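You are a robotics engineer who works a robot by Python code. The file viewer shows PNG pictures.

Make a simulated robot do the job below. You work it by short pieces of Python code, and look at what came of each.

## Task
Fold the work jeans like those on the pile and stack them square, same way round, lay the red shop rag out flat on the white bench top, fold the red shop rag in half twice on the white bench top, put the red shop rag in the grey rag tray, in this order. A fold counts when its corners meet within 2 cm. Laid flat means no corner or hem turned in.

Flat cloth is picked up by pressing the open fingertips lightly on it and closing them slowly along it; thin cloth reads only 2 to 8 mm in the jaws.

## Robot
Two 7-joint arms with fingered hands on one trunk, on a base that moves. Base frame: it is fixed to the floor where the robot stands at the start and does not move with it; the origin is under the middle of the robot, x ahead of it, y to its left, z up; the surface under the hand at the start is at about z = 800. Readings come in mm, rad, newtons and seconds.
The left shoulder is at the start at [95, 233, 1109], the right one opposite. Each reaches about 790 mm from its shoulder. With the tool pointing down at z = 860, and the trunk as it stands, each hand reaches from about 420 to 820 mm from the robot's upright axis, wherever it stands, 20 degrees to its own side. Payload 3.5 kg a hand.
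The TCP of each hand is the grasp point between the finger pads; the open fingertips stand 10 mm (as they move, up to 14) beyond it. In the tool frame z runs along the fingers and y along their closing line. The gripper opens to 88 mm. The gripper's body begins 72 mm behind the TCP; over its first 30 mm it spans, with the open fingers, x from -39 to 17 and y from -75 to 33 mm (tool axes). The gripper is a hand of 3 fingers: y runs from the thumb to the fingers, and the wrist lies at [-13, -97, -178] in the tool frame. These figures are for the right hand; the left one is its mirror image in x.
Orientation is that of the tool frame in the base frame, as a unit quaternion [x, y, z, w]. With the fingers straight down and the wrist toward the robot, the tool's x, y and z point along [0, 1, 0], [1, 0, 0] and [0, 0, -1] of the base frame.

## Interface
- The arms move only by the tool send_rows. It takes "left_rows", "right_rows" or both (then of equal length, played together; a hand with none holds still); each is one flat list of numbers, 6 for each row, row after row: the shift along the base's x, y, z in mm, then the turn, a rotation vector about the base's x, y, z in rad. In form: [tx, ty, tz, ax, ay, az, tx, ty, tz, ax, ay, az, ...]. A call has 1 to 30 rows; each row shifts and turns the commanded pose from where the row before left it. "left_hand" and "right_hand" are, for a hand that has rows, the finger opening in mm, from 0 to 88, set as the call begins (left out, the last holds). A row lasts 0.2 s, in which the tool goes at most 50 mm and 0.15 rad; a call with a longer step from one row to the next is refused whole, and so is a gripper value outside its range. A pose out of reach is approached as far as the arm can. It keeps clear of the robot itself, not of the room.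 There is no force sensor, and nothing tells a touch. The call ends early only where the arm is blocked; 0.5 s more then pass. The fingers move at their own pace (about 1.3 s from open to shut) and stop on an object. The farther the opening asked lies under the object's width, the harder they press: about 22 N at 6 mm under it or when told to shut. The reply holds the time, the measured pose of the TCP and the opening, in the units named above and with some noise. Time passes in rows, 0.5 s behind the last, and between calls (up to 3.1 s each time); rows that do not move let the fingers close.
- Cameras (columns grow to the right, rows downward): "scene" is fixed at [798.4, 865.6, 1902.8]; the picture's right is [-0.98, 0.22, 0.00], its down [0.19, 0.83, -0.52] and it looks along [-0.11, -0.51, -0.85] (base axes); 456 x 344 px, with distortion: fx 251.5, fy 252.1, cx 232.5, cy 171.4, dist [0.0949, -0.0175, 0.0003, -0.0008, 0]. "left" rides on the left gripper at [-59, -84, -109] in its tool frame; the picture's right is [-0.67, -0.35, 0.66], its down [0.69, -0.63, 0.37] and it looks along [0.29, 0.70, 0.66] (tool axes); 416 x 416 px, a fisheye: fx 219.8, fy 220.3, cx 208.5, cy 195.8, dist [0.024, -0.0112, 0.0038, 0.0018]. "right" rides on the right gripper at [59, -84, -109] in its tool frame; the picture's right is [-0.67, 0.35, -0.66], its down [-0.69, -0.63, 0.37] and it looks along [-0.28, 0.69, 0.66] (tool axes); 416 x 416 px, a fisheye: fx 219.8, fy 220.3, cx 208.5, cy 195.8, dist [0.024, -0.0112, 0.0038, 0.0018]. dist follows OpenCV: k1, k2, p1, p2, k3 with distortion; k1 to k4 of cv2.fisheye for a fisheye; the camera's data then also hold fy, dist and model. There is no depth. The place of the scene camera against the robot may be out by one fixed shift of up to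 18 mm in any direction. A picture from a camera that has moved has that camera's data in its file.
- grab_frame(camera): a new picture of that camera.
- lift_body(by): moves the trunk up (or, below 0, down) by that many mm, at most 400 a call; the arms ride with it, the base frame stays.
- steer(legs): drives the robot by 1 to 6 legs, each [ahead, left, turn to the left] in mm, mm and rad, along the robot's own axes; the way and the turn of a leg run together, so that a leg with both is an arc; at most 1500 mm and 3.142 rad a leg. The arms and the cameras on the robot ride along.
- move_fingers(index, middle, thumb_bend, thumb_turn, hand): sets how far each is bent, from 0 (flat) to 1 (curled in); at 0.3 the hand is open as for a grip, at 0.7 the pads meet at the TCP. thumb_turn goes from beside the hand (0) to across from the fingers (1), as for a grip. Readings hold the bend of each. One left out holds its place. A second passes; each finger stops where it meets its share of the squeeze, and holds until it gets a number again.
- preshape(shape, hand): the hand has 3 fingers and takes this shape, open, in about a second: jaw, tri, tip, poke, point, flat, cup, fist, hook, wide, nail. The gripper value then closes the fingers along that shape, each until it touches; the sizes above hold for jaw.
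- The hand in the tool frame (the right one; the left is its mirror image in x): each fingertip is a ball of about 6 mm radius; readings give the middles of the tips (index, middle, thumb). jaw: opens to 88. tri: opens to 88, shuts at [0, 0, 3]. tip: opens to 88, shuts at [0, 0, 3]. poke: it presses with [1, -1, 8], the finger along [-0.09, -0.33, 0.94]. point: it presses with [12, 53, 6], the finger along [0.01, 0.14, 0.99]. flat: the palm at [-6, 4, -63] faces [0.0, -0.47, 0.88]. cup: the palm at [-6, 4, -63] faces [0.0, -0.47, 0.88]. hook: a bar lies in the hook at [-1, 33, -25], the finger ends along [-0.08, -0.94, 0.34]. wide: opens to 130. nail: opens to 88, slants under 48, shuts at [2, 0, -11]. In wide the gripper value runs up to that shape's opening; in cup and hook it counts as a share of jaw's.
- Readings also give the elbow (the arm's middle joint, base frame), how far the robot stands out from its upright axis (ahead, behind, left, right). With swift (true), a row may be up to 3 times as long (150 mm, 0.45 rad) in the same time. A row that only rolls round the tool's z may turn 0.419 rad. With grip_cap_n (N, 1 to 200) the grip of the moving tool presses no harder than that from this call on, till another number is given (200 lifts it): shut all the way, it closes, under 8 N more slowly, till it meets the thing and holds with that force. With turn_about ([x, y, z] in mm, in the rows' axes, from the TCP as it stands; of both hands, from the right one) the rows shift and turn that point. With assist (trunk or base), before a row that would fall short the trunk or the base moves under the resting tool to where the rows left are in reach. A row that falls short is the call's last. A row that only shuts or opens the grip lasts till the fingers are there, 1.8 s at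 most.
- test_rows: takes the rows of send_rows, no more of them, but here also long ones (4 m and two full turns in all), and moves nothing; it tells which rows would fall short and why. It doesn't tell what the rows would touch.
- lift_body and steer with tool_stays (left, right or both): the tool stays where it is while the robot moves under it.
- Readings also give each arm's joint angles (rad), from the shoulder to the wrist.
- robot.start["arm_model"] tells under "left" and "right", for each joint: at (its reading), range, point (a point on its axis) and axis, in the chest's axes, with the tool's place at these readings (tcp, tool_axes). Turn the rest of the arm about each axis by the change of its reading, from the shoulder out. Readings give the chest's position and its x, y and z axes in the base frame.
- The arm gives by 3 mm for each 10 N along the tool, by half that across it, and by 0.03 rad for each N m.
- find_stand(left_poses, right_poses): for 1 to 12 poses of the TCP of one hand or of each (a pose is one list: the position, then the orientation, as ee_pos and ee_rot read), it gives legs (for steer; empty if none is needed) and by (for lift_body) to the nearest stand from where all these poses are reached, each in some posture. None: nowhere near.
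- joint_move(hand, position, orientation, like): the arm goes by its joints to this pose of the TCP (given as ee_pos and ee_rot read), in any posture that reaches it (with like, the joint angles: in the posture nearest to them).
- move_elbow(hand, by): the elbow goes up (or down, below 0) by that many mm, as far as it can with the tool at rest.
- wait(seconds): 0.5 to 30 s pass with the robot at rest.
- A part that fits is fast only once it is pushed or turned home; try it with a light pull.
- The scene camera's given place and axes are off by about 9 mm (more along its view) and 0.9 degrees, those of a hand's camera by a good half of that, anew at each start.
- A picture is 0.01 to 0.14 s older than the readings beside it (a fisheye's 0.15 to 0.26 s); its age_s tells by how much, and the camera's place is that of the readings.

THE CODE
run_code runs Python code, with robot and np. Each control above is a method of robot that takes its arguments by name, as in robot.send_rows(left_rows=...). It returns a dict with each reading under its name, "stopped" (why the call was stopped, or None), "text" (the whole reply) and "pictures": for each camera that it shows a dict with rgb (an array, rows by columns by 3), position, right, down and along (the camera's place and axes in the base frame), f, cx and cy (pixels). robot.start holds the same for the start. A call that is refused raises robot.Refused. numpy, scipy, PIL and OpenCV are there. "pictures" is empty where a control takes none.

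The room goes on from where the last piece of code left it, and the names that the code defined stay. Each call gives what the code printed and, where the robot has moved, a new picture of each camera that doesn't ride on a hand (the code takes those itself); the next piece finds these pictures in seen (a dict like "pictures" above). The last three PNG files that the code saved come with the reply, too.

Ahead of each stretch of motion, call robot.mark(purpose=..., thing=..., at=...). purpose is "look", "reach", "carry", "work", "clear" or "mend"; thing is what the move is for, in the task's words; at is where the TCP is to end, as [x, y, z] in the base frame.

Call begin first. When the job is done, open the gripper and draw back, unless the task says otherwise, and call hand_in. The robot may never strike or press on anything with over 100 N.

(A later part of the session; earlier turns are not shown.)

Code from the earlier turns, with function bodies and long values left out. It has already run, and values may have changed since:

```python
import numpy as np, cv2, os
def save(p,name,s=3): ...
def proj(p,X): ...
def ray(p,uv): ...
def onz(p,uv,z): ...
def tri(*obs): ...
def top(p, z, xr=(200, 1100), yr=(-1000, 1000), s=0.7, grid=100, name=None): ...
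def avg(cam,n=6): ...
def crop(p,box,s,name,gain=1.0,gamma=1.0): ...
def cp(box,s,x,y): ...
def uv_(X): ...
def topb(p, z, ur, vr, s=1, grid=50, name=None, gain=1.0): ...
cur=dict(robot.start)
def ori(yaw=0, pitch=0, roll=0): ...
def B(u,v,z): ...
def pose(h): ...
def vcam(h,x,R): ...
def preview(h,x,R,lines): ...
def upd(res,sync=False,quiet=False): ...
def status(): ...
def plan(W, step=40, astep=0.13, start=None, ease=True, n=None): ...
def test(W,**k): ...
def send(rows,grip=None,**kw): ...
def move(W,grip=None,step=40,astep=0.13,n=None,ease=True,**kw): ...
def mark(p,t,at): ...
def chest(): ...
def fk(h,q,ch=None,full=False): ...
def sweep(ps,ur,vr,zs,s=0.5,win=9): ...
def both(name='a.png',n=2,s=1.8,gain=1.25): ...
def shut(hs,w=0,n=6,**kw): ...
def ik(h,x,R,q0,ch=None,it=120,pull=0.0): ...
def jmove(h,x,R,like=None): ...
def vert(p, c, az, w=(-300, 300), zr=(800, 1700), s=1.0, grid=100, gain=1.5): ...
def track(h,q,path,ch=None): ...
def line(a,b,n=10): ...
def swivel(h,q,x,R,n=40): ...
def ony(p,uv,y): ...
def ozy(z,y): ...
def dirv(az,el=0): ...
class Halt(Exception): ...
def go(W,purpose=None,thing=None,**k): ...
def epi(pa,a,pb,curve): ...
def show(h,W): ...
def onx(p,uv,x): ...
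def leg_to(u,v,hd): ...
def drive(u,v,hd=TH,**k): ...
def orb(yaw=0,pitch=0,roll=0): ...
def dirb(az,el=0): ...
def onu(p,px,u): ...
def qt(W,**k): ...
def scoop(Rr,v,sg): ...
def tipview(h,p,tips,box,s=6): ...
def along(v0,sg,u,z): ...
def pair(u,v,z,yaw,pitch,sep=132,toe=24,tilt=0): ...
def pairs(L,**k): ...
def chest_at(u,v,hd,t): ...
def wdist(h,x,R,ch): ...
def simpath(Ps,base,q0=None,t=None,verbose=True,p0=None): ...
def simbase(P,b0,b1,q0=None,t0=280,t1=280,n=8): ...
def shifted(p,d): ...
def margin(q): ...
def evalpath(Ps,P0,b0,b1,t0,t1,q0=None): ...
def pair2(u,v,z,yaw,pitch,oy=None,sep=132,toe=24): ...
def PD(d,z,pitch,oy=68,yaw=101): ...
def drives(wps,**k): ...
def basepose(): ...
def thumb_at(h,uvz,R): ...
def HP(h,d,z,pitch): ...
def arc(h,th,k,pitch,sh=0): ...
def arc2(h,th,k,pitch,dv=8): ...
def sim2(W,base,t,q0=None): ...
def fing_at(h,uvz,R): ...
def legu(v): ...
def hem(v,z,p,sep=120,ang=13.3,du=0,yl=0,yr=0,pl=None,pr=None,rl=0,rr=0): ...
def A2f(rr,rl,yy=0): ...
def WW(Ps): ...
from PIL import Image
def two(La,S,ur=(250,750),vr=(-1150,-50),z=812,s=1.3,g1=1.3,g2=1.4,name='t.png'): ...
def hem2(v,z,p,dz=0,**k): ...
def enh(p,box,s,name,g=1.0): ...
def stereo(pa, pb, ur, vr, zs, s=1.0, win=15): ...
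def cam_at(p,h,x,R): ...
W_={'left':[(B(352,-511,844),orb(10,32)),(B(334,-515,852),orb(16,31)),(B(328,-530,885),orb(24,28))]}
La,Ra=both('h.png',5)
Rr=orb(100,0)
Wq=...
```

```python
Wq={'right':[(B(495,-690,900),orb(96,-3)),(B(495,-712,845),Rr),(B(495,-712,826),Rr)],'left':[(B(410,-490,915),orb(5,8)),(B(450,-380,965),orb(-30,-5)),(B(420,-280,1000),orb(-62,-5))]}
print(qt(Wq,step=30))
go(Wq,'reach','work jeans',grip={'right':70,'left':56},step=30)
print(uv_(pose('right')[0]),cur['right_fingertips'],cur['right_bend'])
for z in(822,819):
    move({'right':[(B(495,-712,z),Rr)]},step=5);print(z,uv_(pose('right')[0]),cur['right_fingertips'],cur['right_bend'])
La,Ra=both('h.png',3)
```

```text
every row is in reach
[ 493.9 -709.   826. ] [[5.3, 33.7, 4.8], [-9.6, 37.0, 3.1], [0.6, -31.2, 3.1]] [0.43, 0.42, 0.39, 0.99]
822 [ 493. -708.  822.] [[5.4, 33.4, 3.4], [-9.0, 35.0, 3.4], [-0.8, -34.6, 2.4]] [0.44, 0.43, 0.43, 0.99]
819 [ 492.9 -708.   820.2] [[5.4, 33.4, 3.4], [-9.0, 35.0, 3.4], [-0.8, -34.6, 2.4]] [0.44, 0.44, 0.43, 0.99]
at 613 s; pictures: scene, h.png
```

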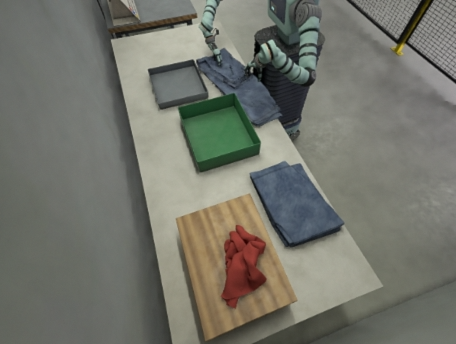

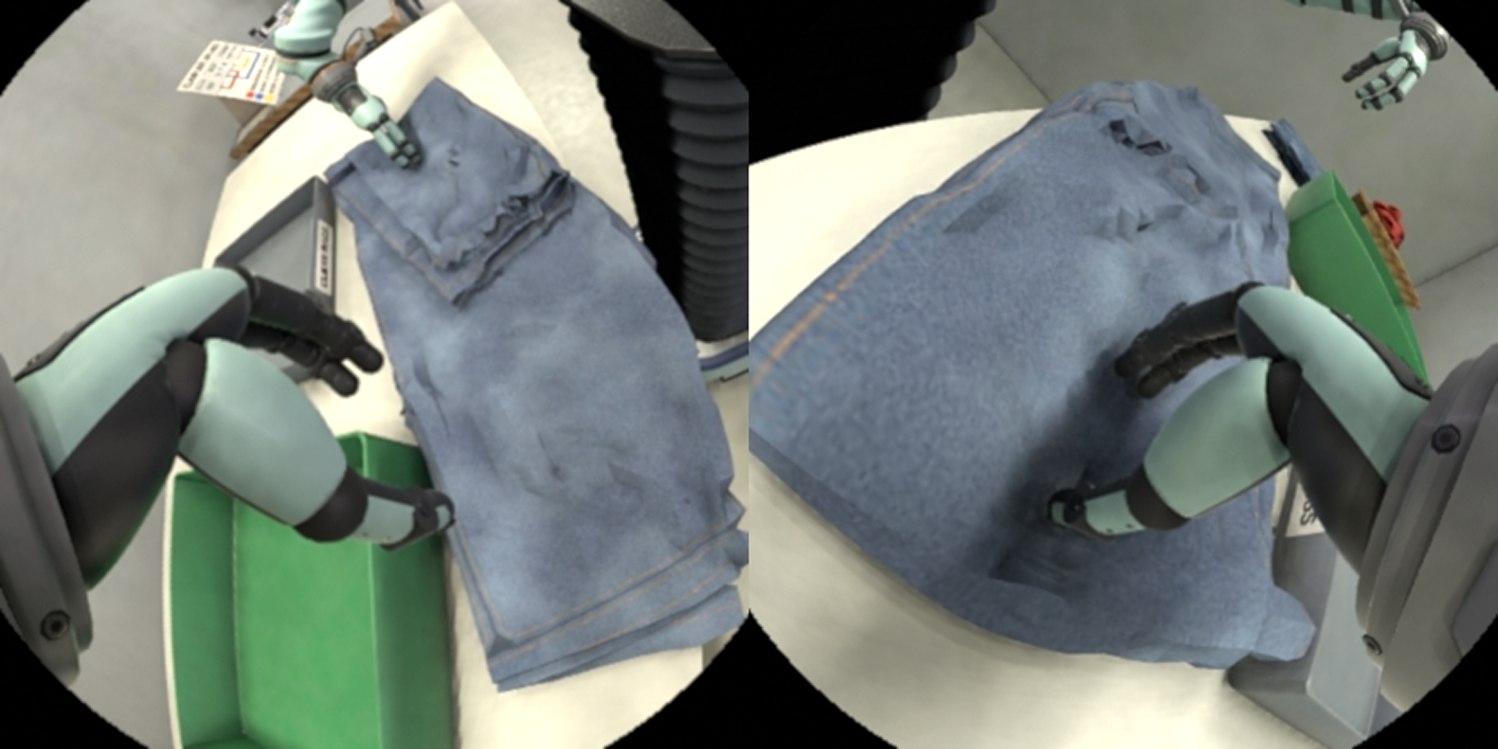

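```python
print(cur['right_gripper_width'],cur['left_gripper_width'])
Lw=avg('left',6)
Wq={'right':[(B(495,-713,817),Rr),(B(480,-750,817),orb(97,0)),(B(456,-782,817),orb(94,0))]}
go(Wq,'work','work jeans',step=10)
status()
La,Ra=both('h.png',4)
a=topb(Lw,812,(220,680),(-900,-50),1.6,50,None,1.4);b=topb(La,812,(220,680),(-900,-50),1.6,50,None,1.4)
Image.fromarray(np.vstack([np.asarray(a),np.asarray(b)])).save('t.png')
```

```text
58.2 53.2
left [ 454.6 -220.7 1000.9] bench [ 420.9 -279.6 1000.9] w 53.2 err [0.9 0.5 0.9] 0.007 elbow [189.7, -149.5, 1007.7] q [ 0.44  0.94  0.29  1.92  2.41 -2.38  0.27]
right [ 556.2 -708.7  818.3] bench [ 456.2 -776.8  818.3] w 57.5 err [-0.5  5.2  1.3] 0.007 elbow [456.6, -1048.6, 1076.6] q [ 0.96  1.07 -1.16  1.85  1.94 -0.96 -0.57]
t 615.8 base [120.2, -648.0, 0.194] trunk [-239.0, 216.0] chest [130.1, -646.1, 1163.5]
at 616 s; pictures: scene, h.png, t.png
```

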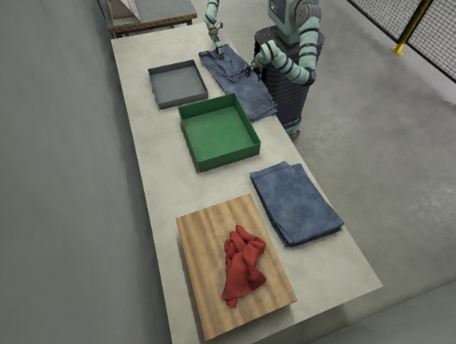

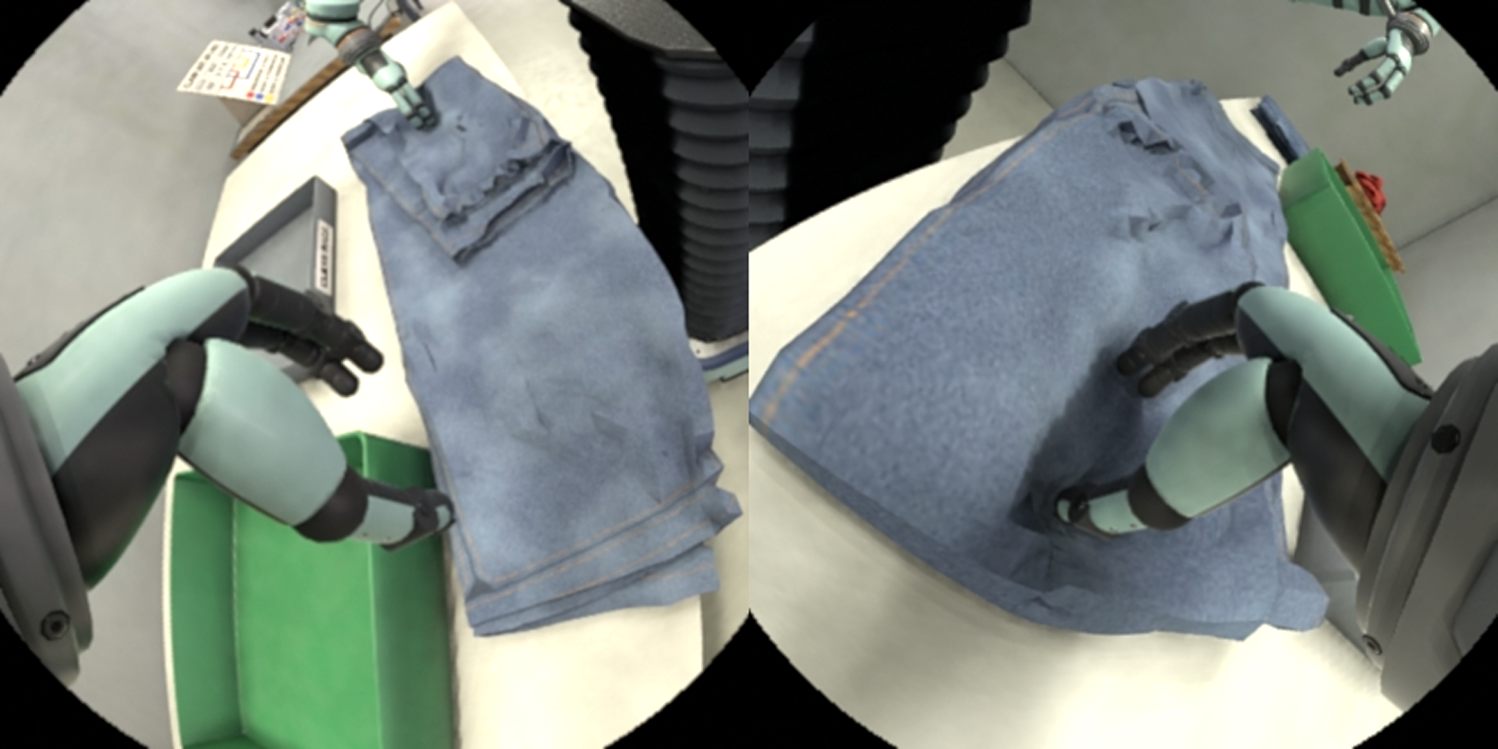

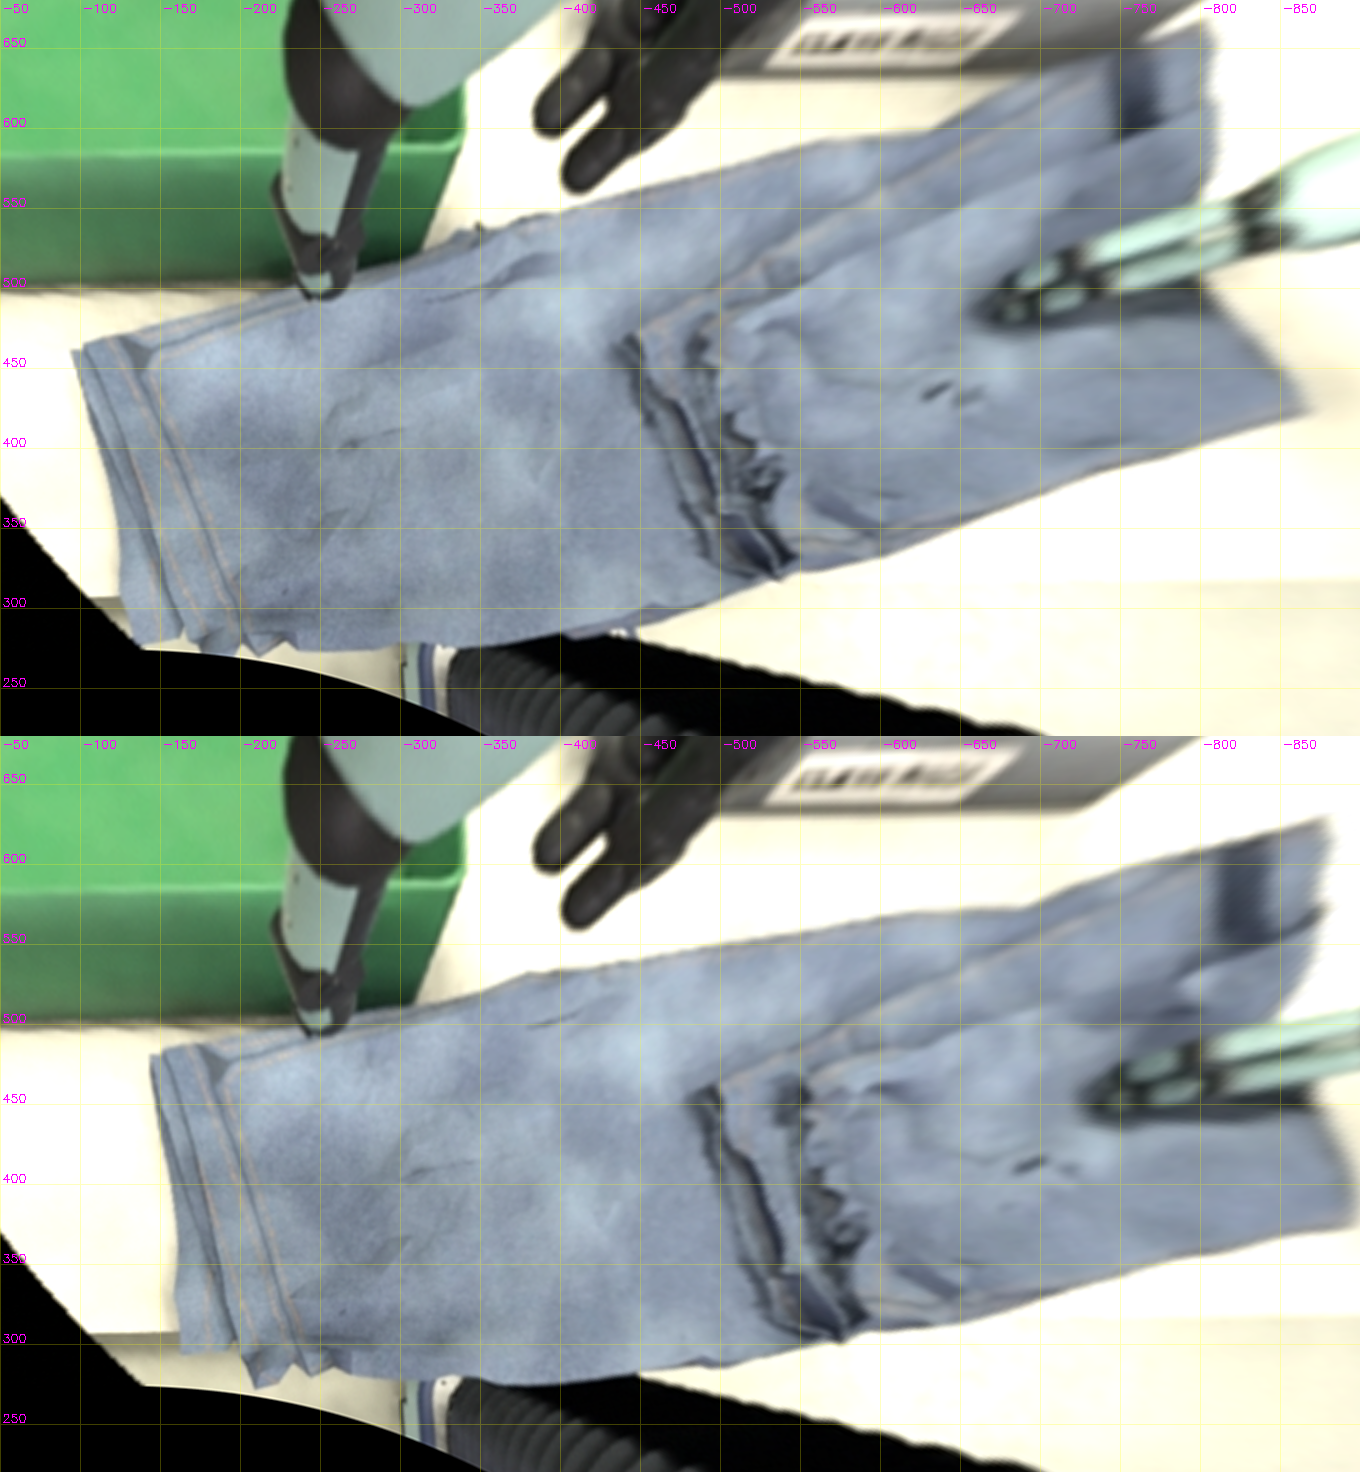

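```python
Wq={'right':[(B(456,-775,860),orb(94,0)),(B(465,-700,940),orb(92,-4)),(B(470,-610,975),orb(88,-8))]}
go(Wq,'reach','work jeans',step=30)
La=avg('left',8);Ra=avg('right',10)
a=topb(Ra,818,(250,640),(-900,-380),2.4,50,'t.png',1.5)
enh(Ra,(50,100,200,260),6.5,'r.png',0.85)
enh(La,(225,60,335,180),8,'l.png',0.85)
```

```text
at 619 s; pictures: scene, t.png, r.png, l.png
```

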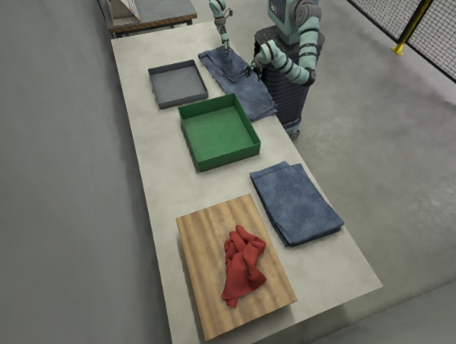

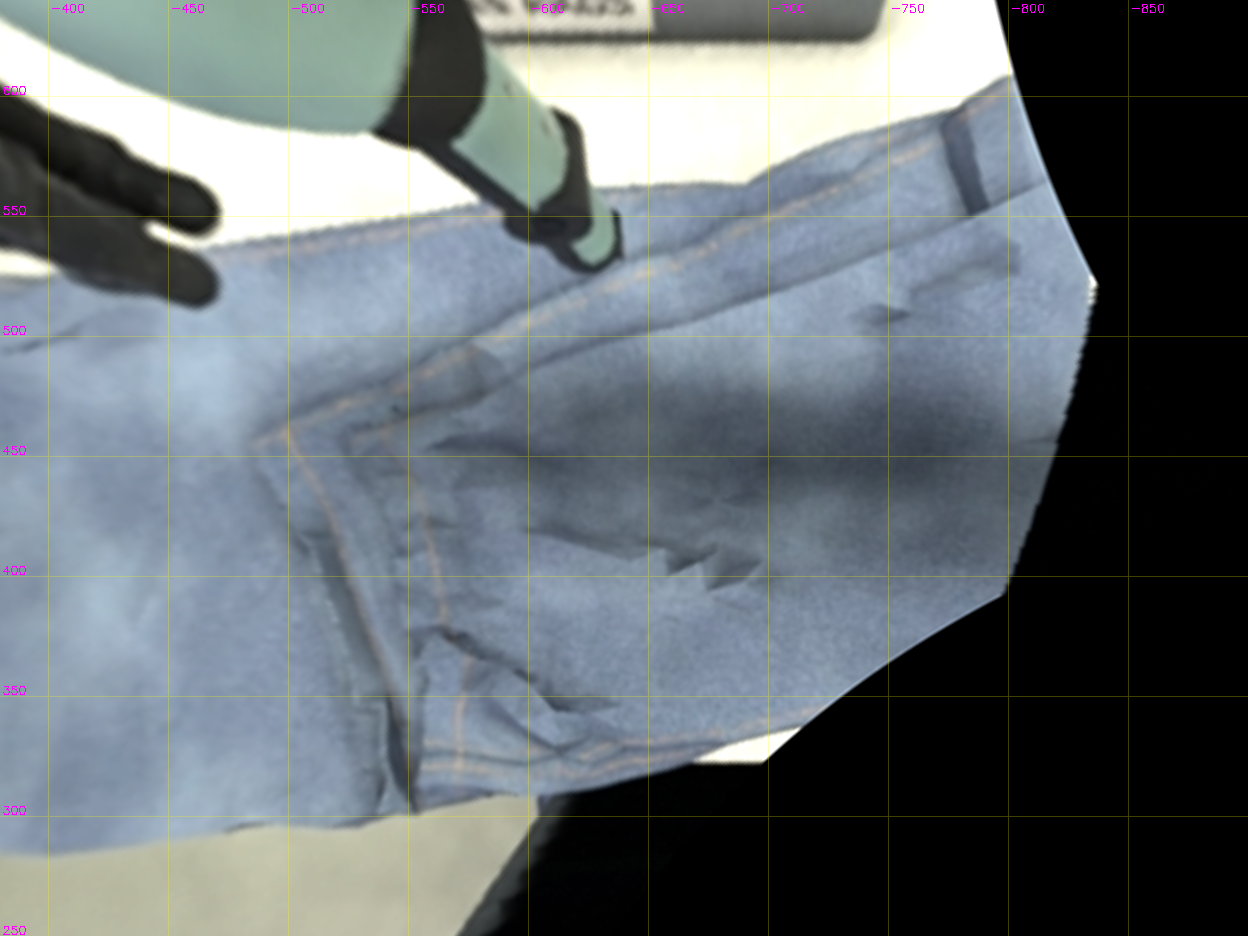

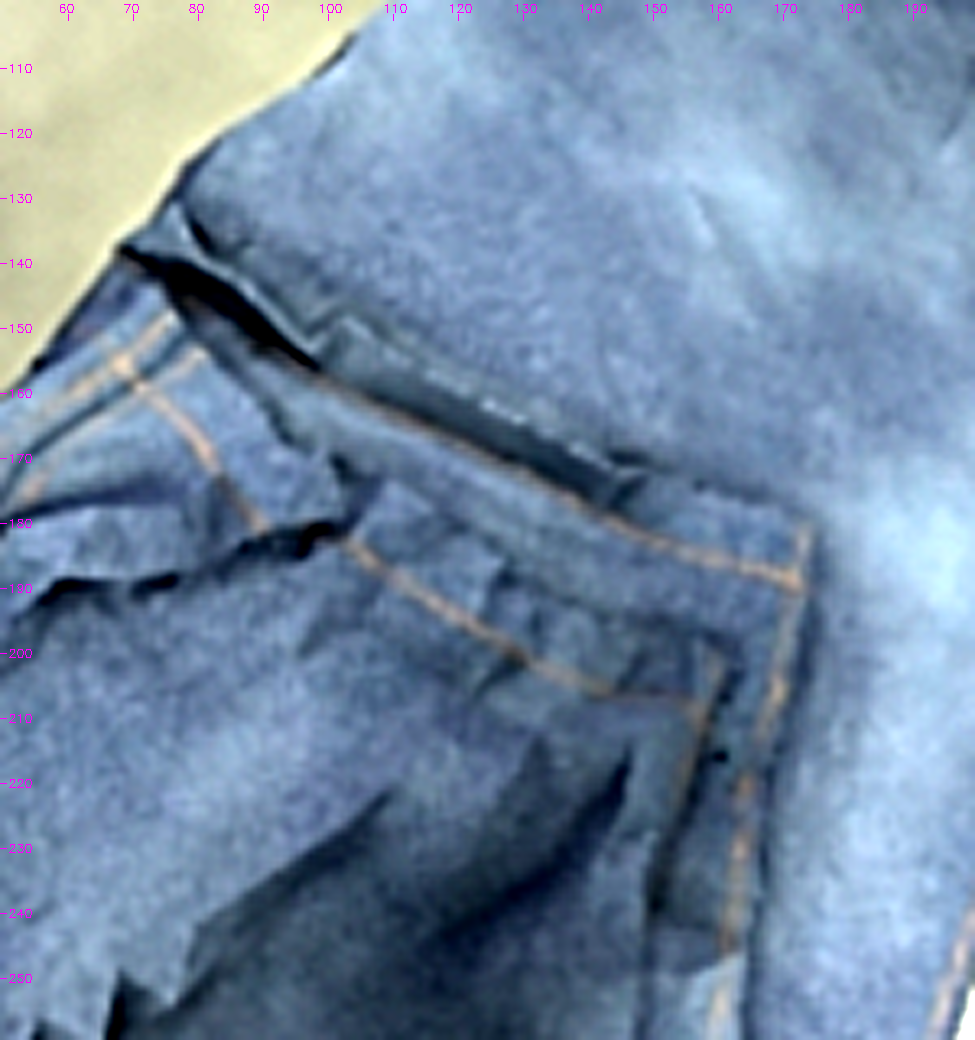

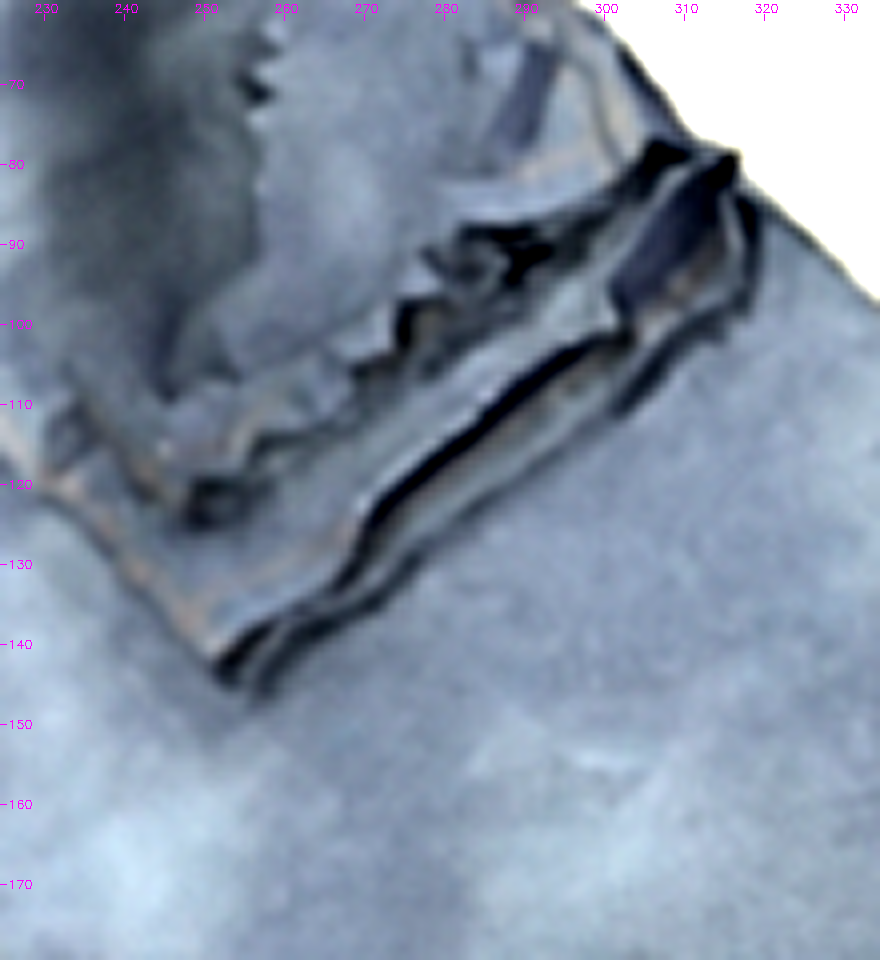

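```python
Rs=orb(2,-42)
Wq={'right':[(B(540,-720,955),orb(50,-22)),(B(600,-795,895),Rs)],'left':[(B(415,-340,1000),orb(-66,-3)),(B(410,-400,1000),orb(-70,0))]}
print(qt(Wq))
go(Wq,'mend','work jeans',grip={'right':44})
status()
La=avg('left',8);Ra=avg('right',10);S=avg('scene',10)
enh(Ra,(40,100,260,330),4.5,'r.png',0.85)
enh(S,(185,35,245,85),16,'s.png',0.85)
topb(Ra,825,(440,680),(-900,-620),4,20,'t.png',1.5);print(uv_(Ra['position']))
```

```text
every row is in reach
left [ 461.  -340.  1000.5] bench [ 411.3 -398.7 1000.5] w 53.2 err [1.1 1.5 0.5] 0.006 elbow [225.7, -179.3, 981.5] q [ 0.53  0.8   0.11  2.15  2.32 -2.26  0.39]
right [ 700.  -706.1  893.4] bench [ 599.1 -793.5  893.4] w 44.2 err [-1.1  1.3 -1.6] 0.003 elbow [532.7, -895.1, 1171.1] q [ 1.6   0.7  -1.62  1.03  2.32 -1.6   1.11]
t 622.2 base [120.2, -648.0, 0.194] trunk [-239.0, 216.0] chest [133.0, -646.9, 1162.4]
[ 607.5 -733.9 1031.7]
at 622 s; pictures: scene, r.png, s.png, t.png
```

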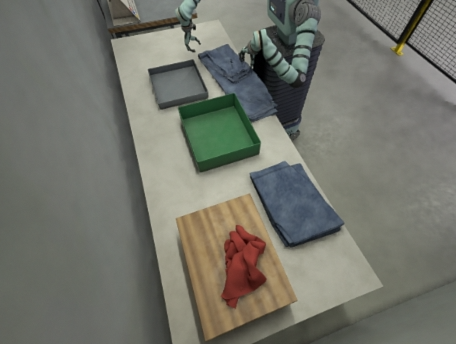

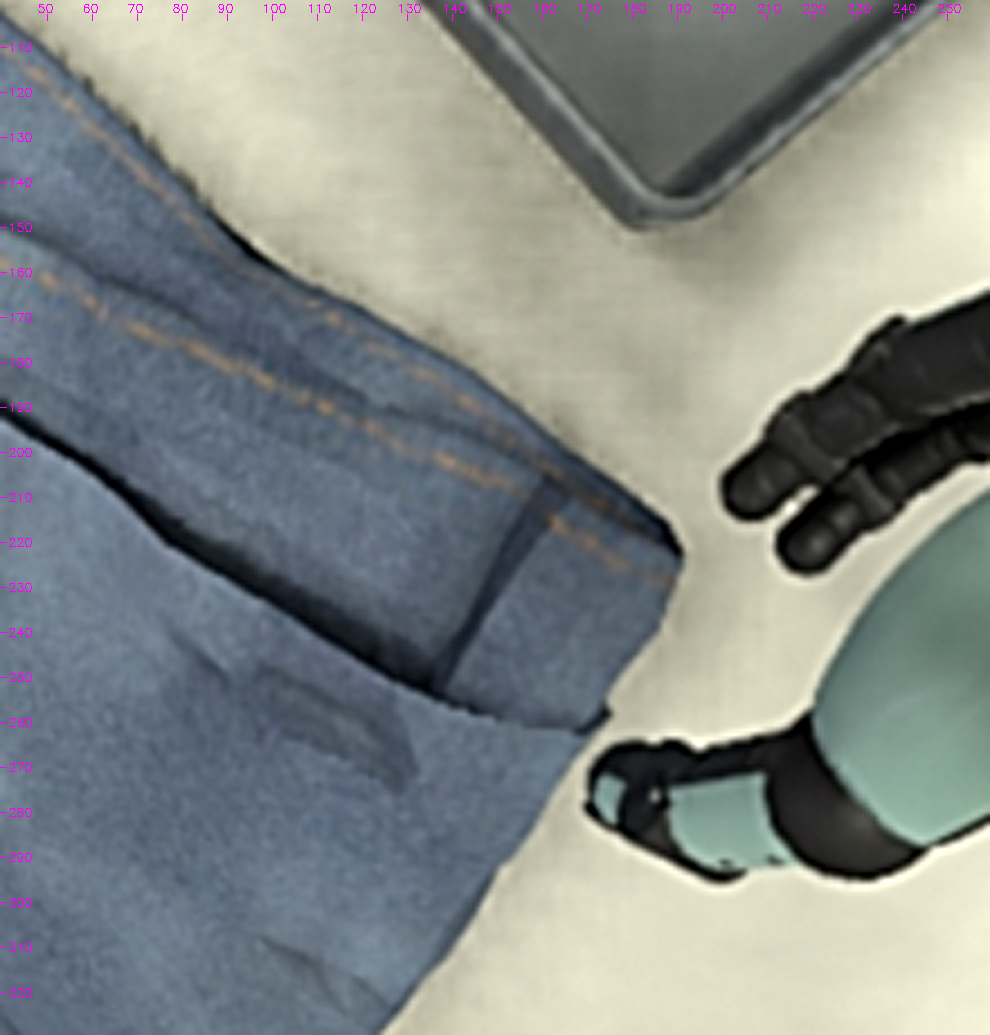

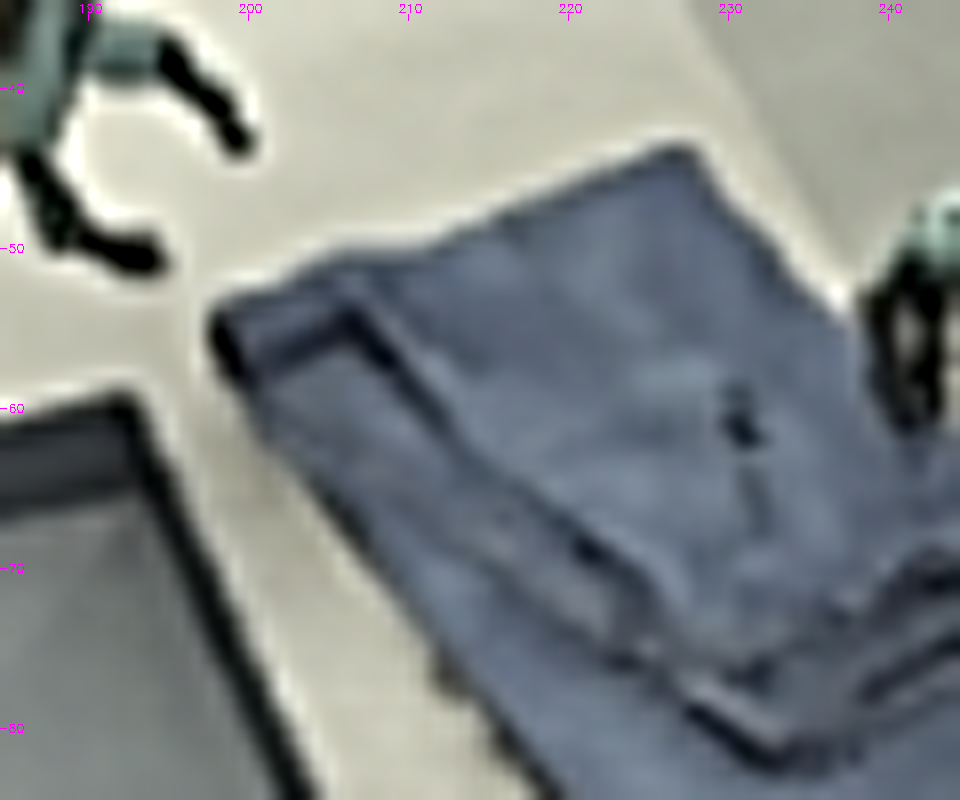

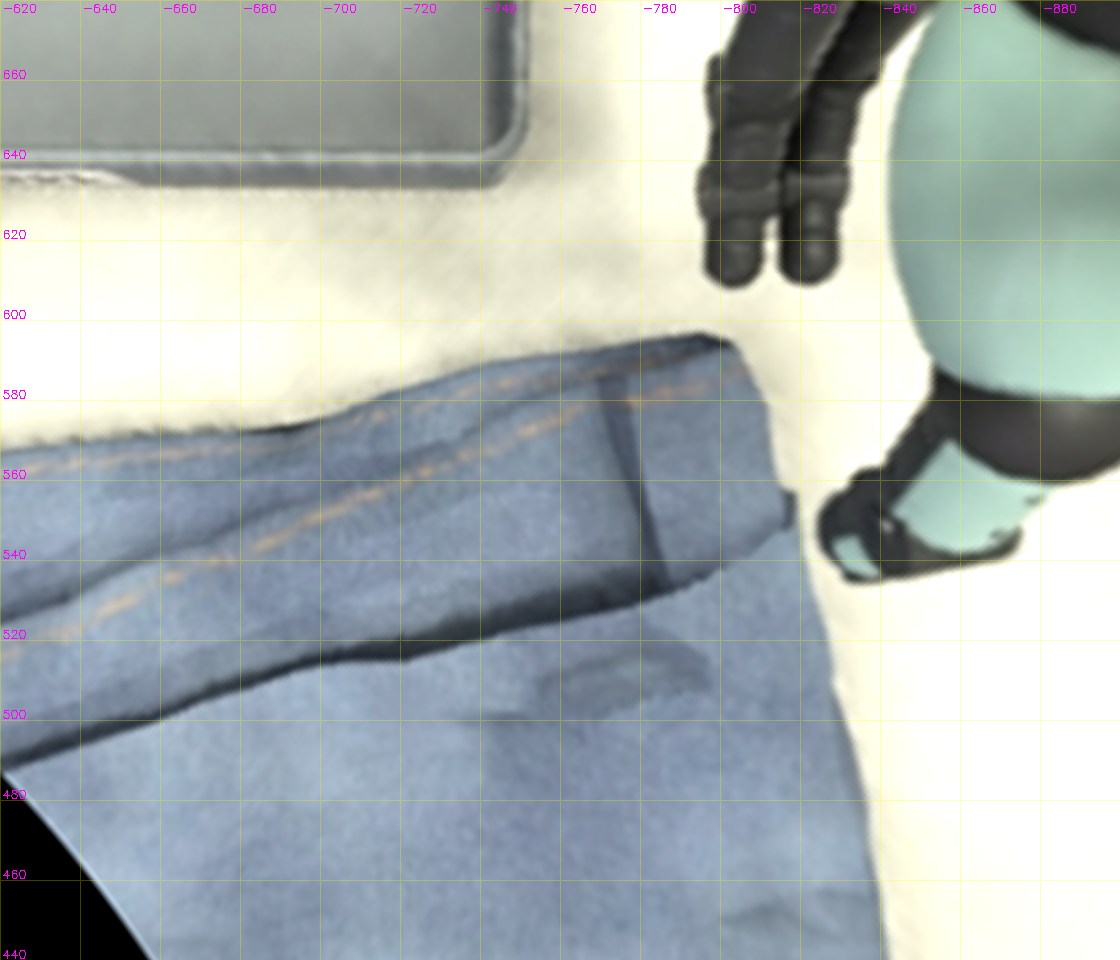

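```python
Rs=orb(14,-45)
def fing_w(uvz,R,w): return B(*uvz)-R.apply([-2,w/2+6,3])
Wq={'right':[(fing_w((622,-781,835),Rs,30),Rs),(fing_w((610,-784,815),Rs,30),Rs),(fing_w((572,-794,815),Rs,30),Rs)]}
go(Wq,'reach','work jeans',grip={'right':30},step=13)
Ra=avg('right',5);S=avg('scene',8)
enh(Ra,(80,130,280,330),4.5,'r.png',0.85)
enh(S,(185,35,245,85),16,'s.png',0.85)
```

```text
at 625 s; pictures: scene, r.png, s.png
```

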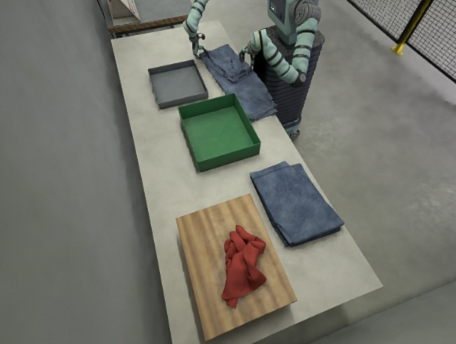

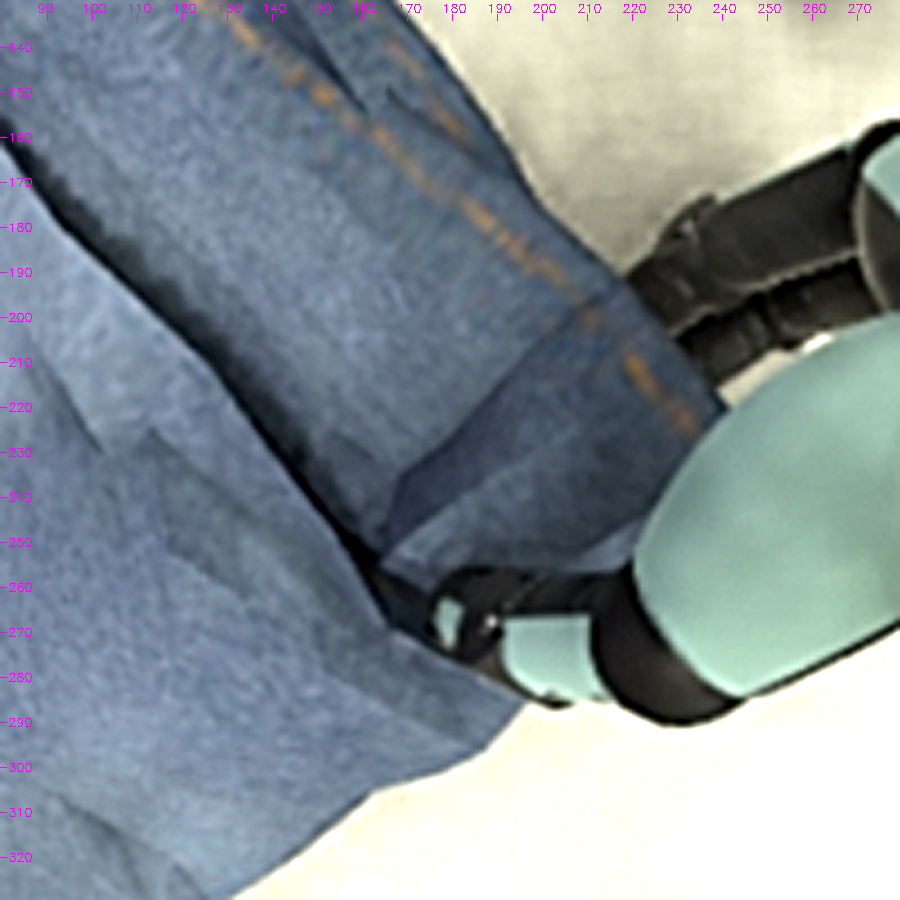

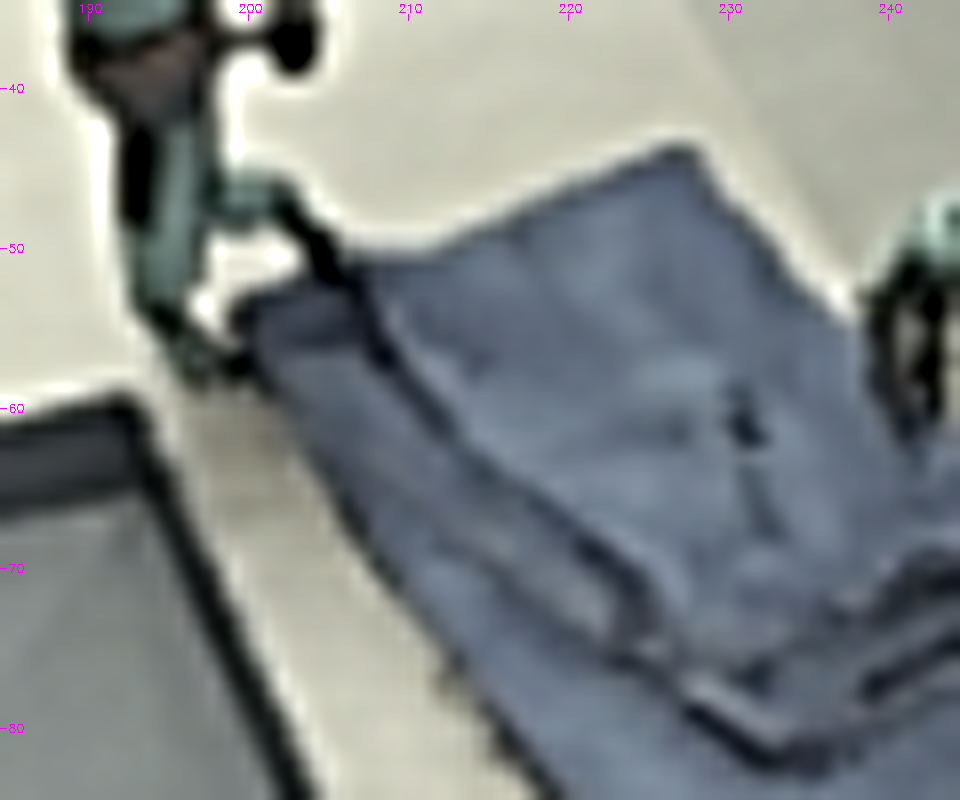

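```python
Rp=orb(2,-42);xp=B(599.1,-793.5,893.4)
for f in[(5,28,3),(-9,28,3),(0,-28,3)]: print(uv_(xp+Rp.apply(f)).round(),proj(S,xp+Rp.apply(f)).round(1))
for z in(805,815,825,835): print(z,[proj(S,B(u,v,z)).round(1).tolist() for u,v in((588,-772),(592,-790),(594,-805))])
Rprev=cam_at(Ra,'right',xp,Rp)
print('tips now',[uv_(pose('right')[0]+pose('right')[1].apply(f)).round() for f in cur['right_fingertips']])
La=avg('left',8);enh(La,(190,50,290,150),9,'l.png',0.85)
for z in(805,815,825,835): print(z,[uv_(onz(Ra,px,z)).round().tolist() for px in((218,192),(240,220),(198,172),(165,250))])
```

```text
[ 618. -788.  872.] [192.2  51.7]
[ 618. -802.  872.] [191.6  50.5]
[ 576. -794.  910.] [197.3  44.2]
805 [[198.6, 61.7], [197.2, 60.2], [196.3, 58.9]]
815 [[198.4, 60.3], [197.1, 58.8], [196.1, 57.5]]
825 [[198.2, 58.9], [196.9, 57.4], [195.9, 56.1]]
835 [[198.0, 57.5], [196.7, 56.0], [195.7, 54.8]]
tips now [array([ 569., -784.,  814.]), array([ 573., -798.,  814.]), array([ 542., -797.,  846.])]
805 [[584.0, -781.0, 805.0], [589.0, -811.0, 805.0], [579.0, -759.0, 805.0], [524.0, -799.0, 805.0]]
815 [[583.0, -778.0, 815.0], [588.0, -806.0, 815.0], [578.0, -757.0, 815.0], [527.0, -795.0, 815.0]]
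825 [[582.0, -775.0, 825.0], [586.0, -802.0, 825.0], [576.0, -756.0, 825.0], [529.0, -791.0, 825.0]]
835 [[580.0, -772.0, 835.0], [584.0, -797.0, 835.0], [576.0, -754.0, 835.0], [531.0, -787.0, 835.0]]
at 625 s; pictures: l.png
```

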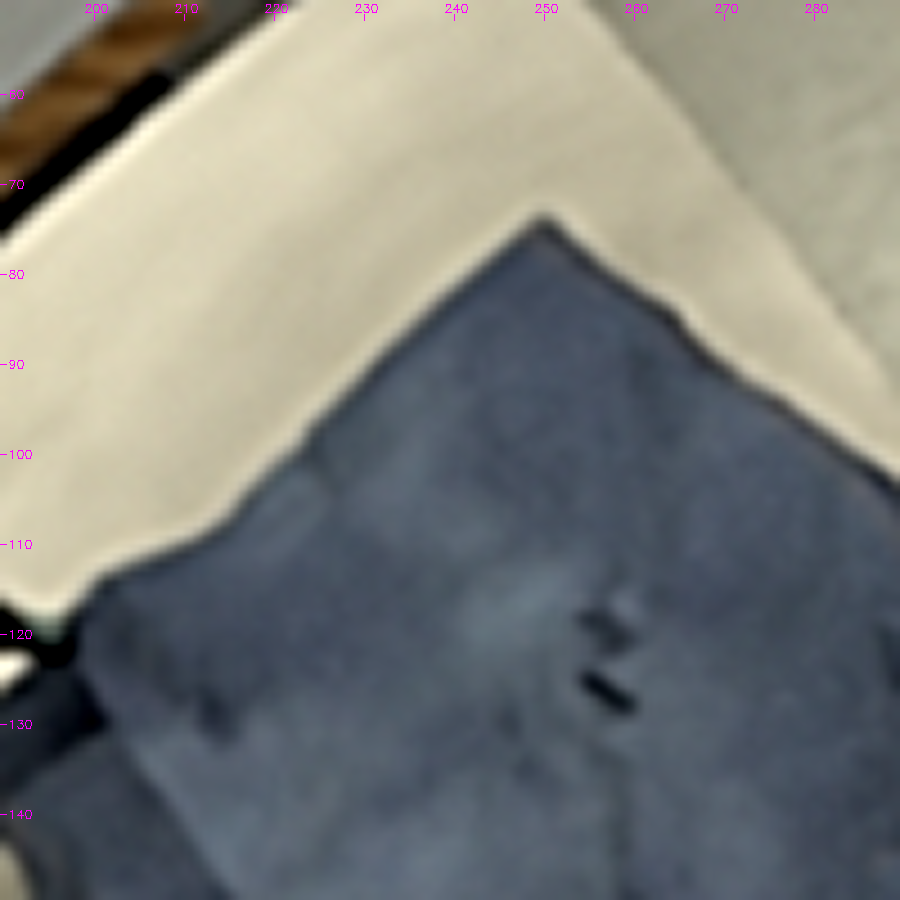

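```python
go({'right':[(fing_w((606,-785,815),Rs,30),Rs),(fing_w((612,-783,826),Rs,30),Rs)]},'mend','work jeans',step=13)
Ra=avg('right',8);S=avg('scene',10)
enh(Ra,(80,130,280,330),4.5,'r.png',0.85)
enh(S,(185,35,245,85),16,'s.png',0.85)
```

```text
at 626 s; pictures: scene, r.png, s.png
```

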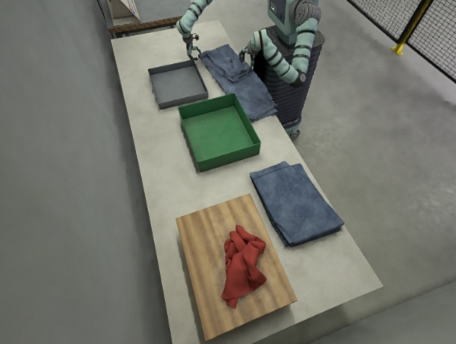

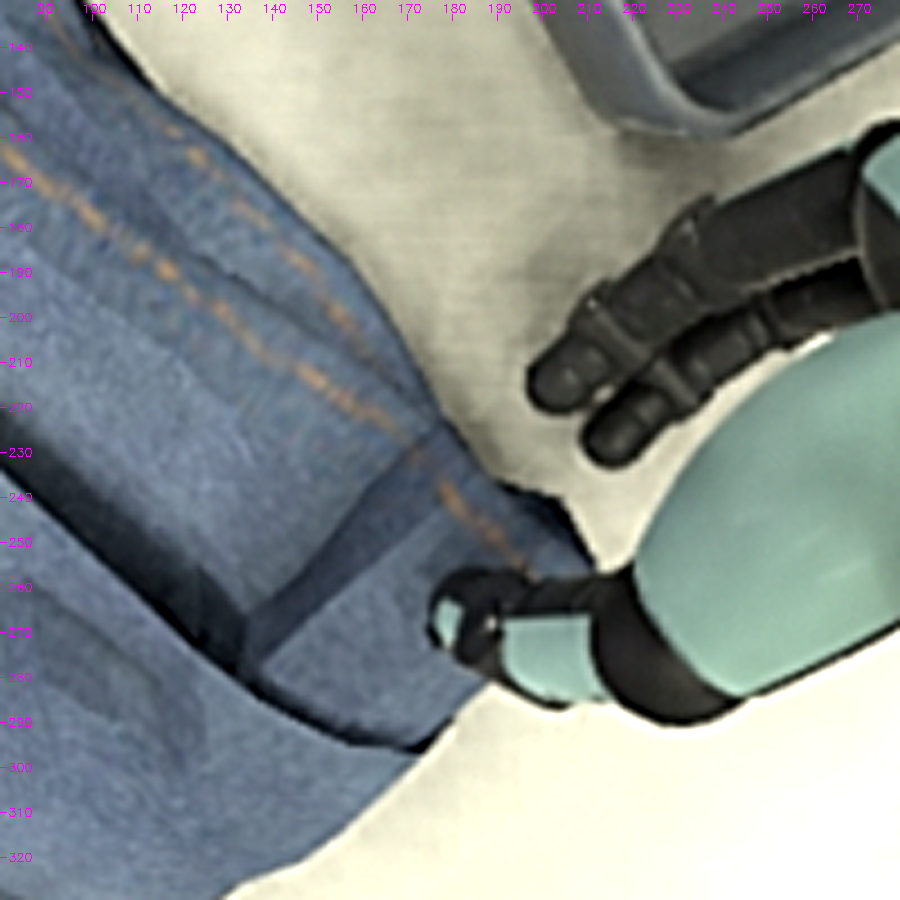

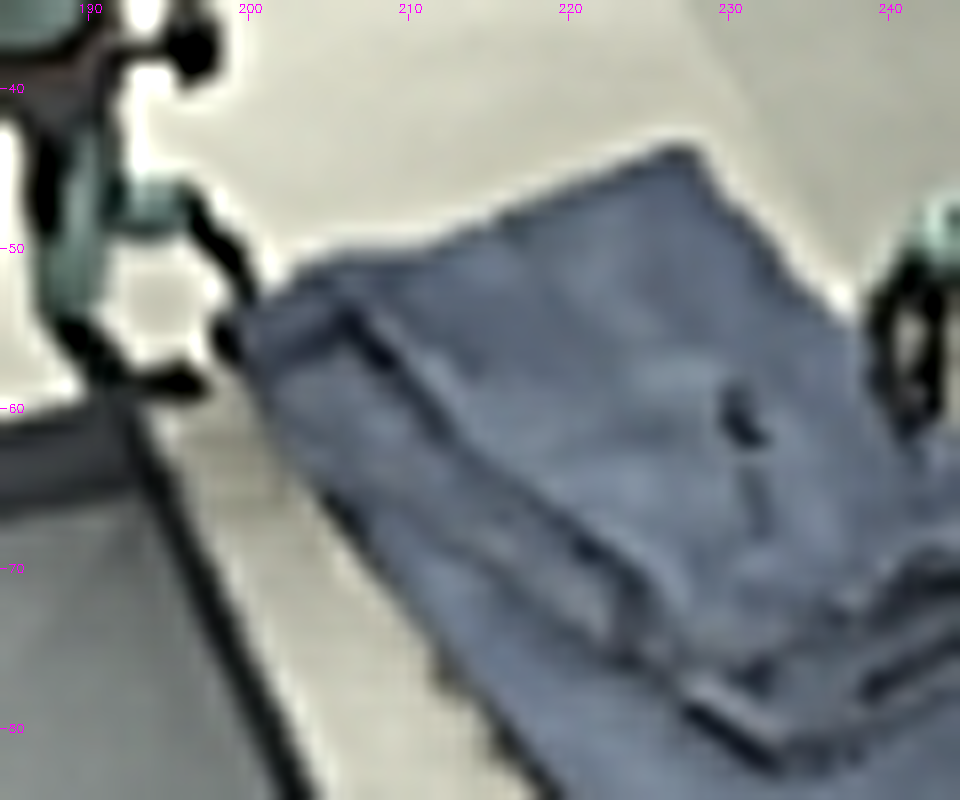

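```python
for n,a,b in[('step foot',(160,204),(178,224)),('step top',(166,207),(187,238)),('in foot',(135,250),(134,268)),('in top',(138,253),(137,277)),('floor end',(186,215),(204,241)),('roof end',(190,223),(212,255)),('bot F2',(169,263),(174,297)),('stitch',(162,215),(178,237))]:
    X,e=tri((Rprev,a),(Ra,b));print(n,uv_(X).round(),e)
print(uv_(Rprev['position']),uv_(Ra['position']))
print([proj(S,pose('right')[0]+pose('right')[1].apply(f)).round(1) for f in cur['right_fingertips']])
```

```text
step foot [ 587. -768.  836.] [0.5, 0.5]
step top [ 591. -768.  866.] [0.4, 0.4]
in foot [ 532. -788.  812.] [1.1, 1.1]
in top [ 539. -787.  835.] [0.6, 0.6]
floor end [ 596. -797.  818.] [0.0, 0.0]
roof end [ 595. -798.  844.] [0.8, 0.8]
bot F2 [ 555. -812.  844.] [0.8, 0.8]
stitch [ 582. -777.  833.] [0.9, 0.9]
[ 606.4 -735.6 1031.4] [ 602.  -722.   978.7]
[array([195.1,  59.7]), array([194. ,  58.5]), array([197.9,  53.2])]
at 626 s; pictures: none, as the robot has not moved
```

```python
go({'right':[(fing_w((604,-789,830),Rs,30),Rs),(fing_w((572,-797,829),Rs,30),Rs)]},'mend','work jeans',step=10)
Ra=avg('right',8);S=avg('scene',10)
enh(Ra,(80,130,280,330),4.5,'r.png',0.85)
enh(S,(185,35,245,85),16,'s.png',0.85)
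```

```text
at 628 s; pictures: scene, r.png, s.png
```

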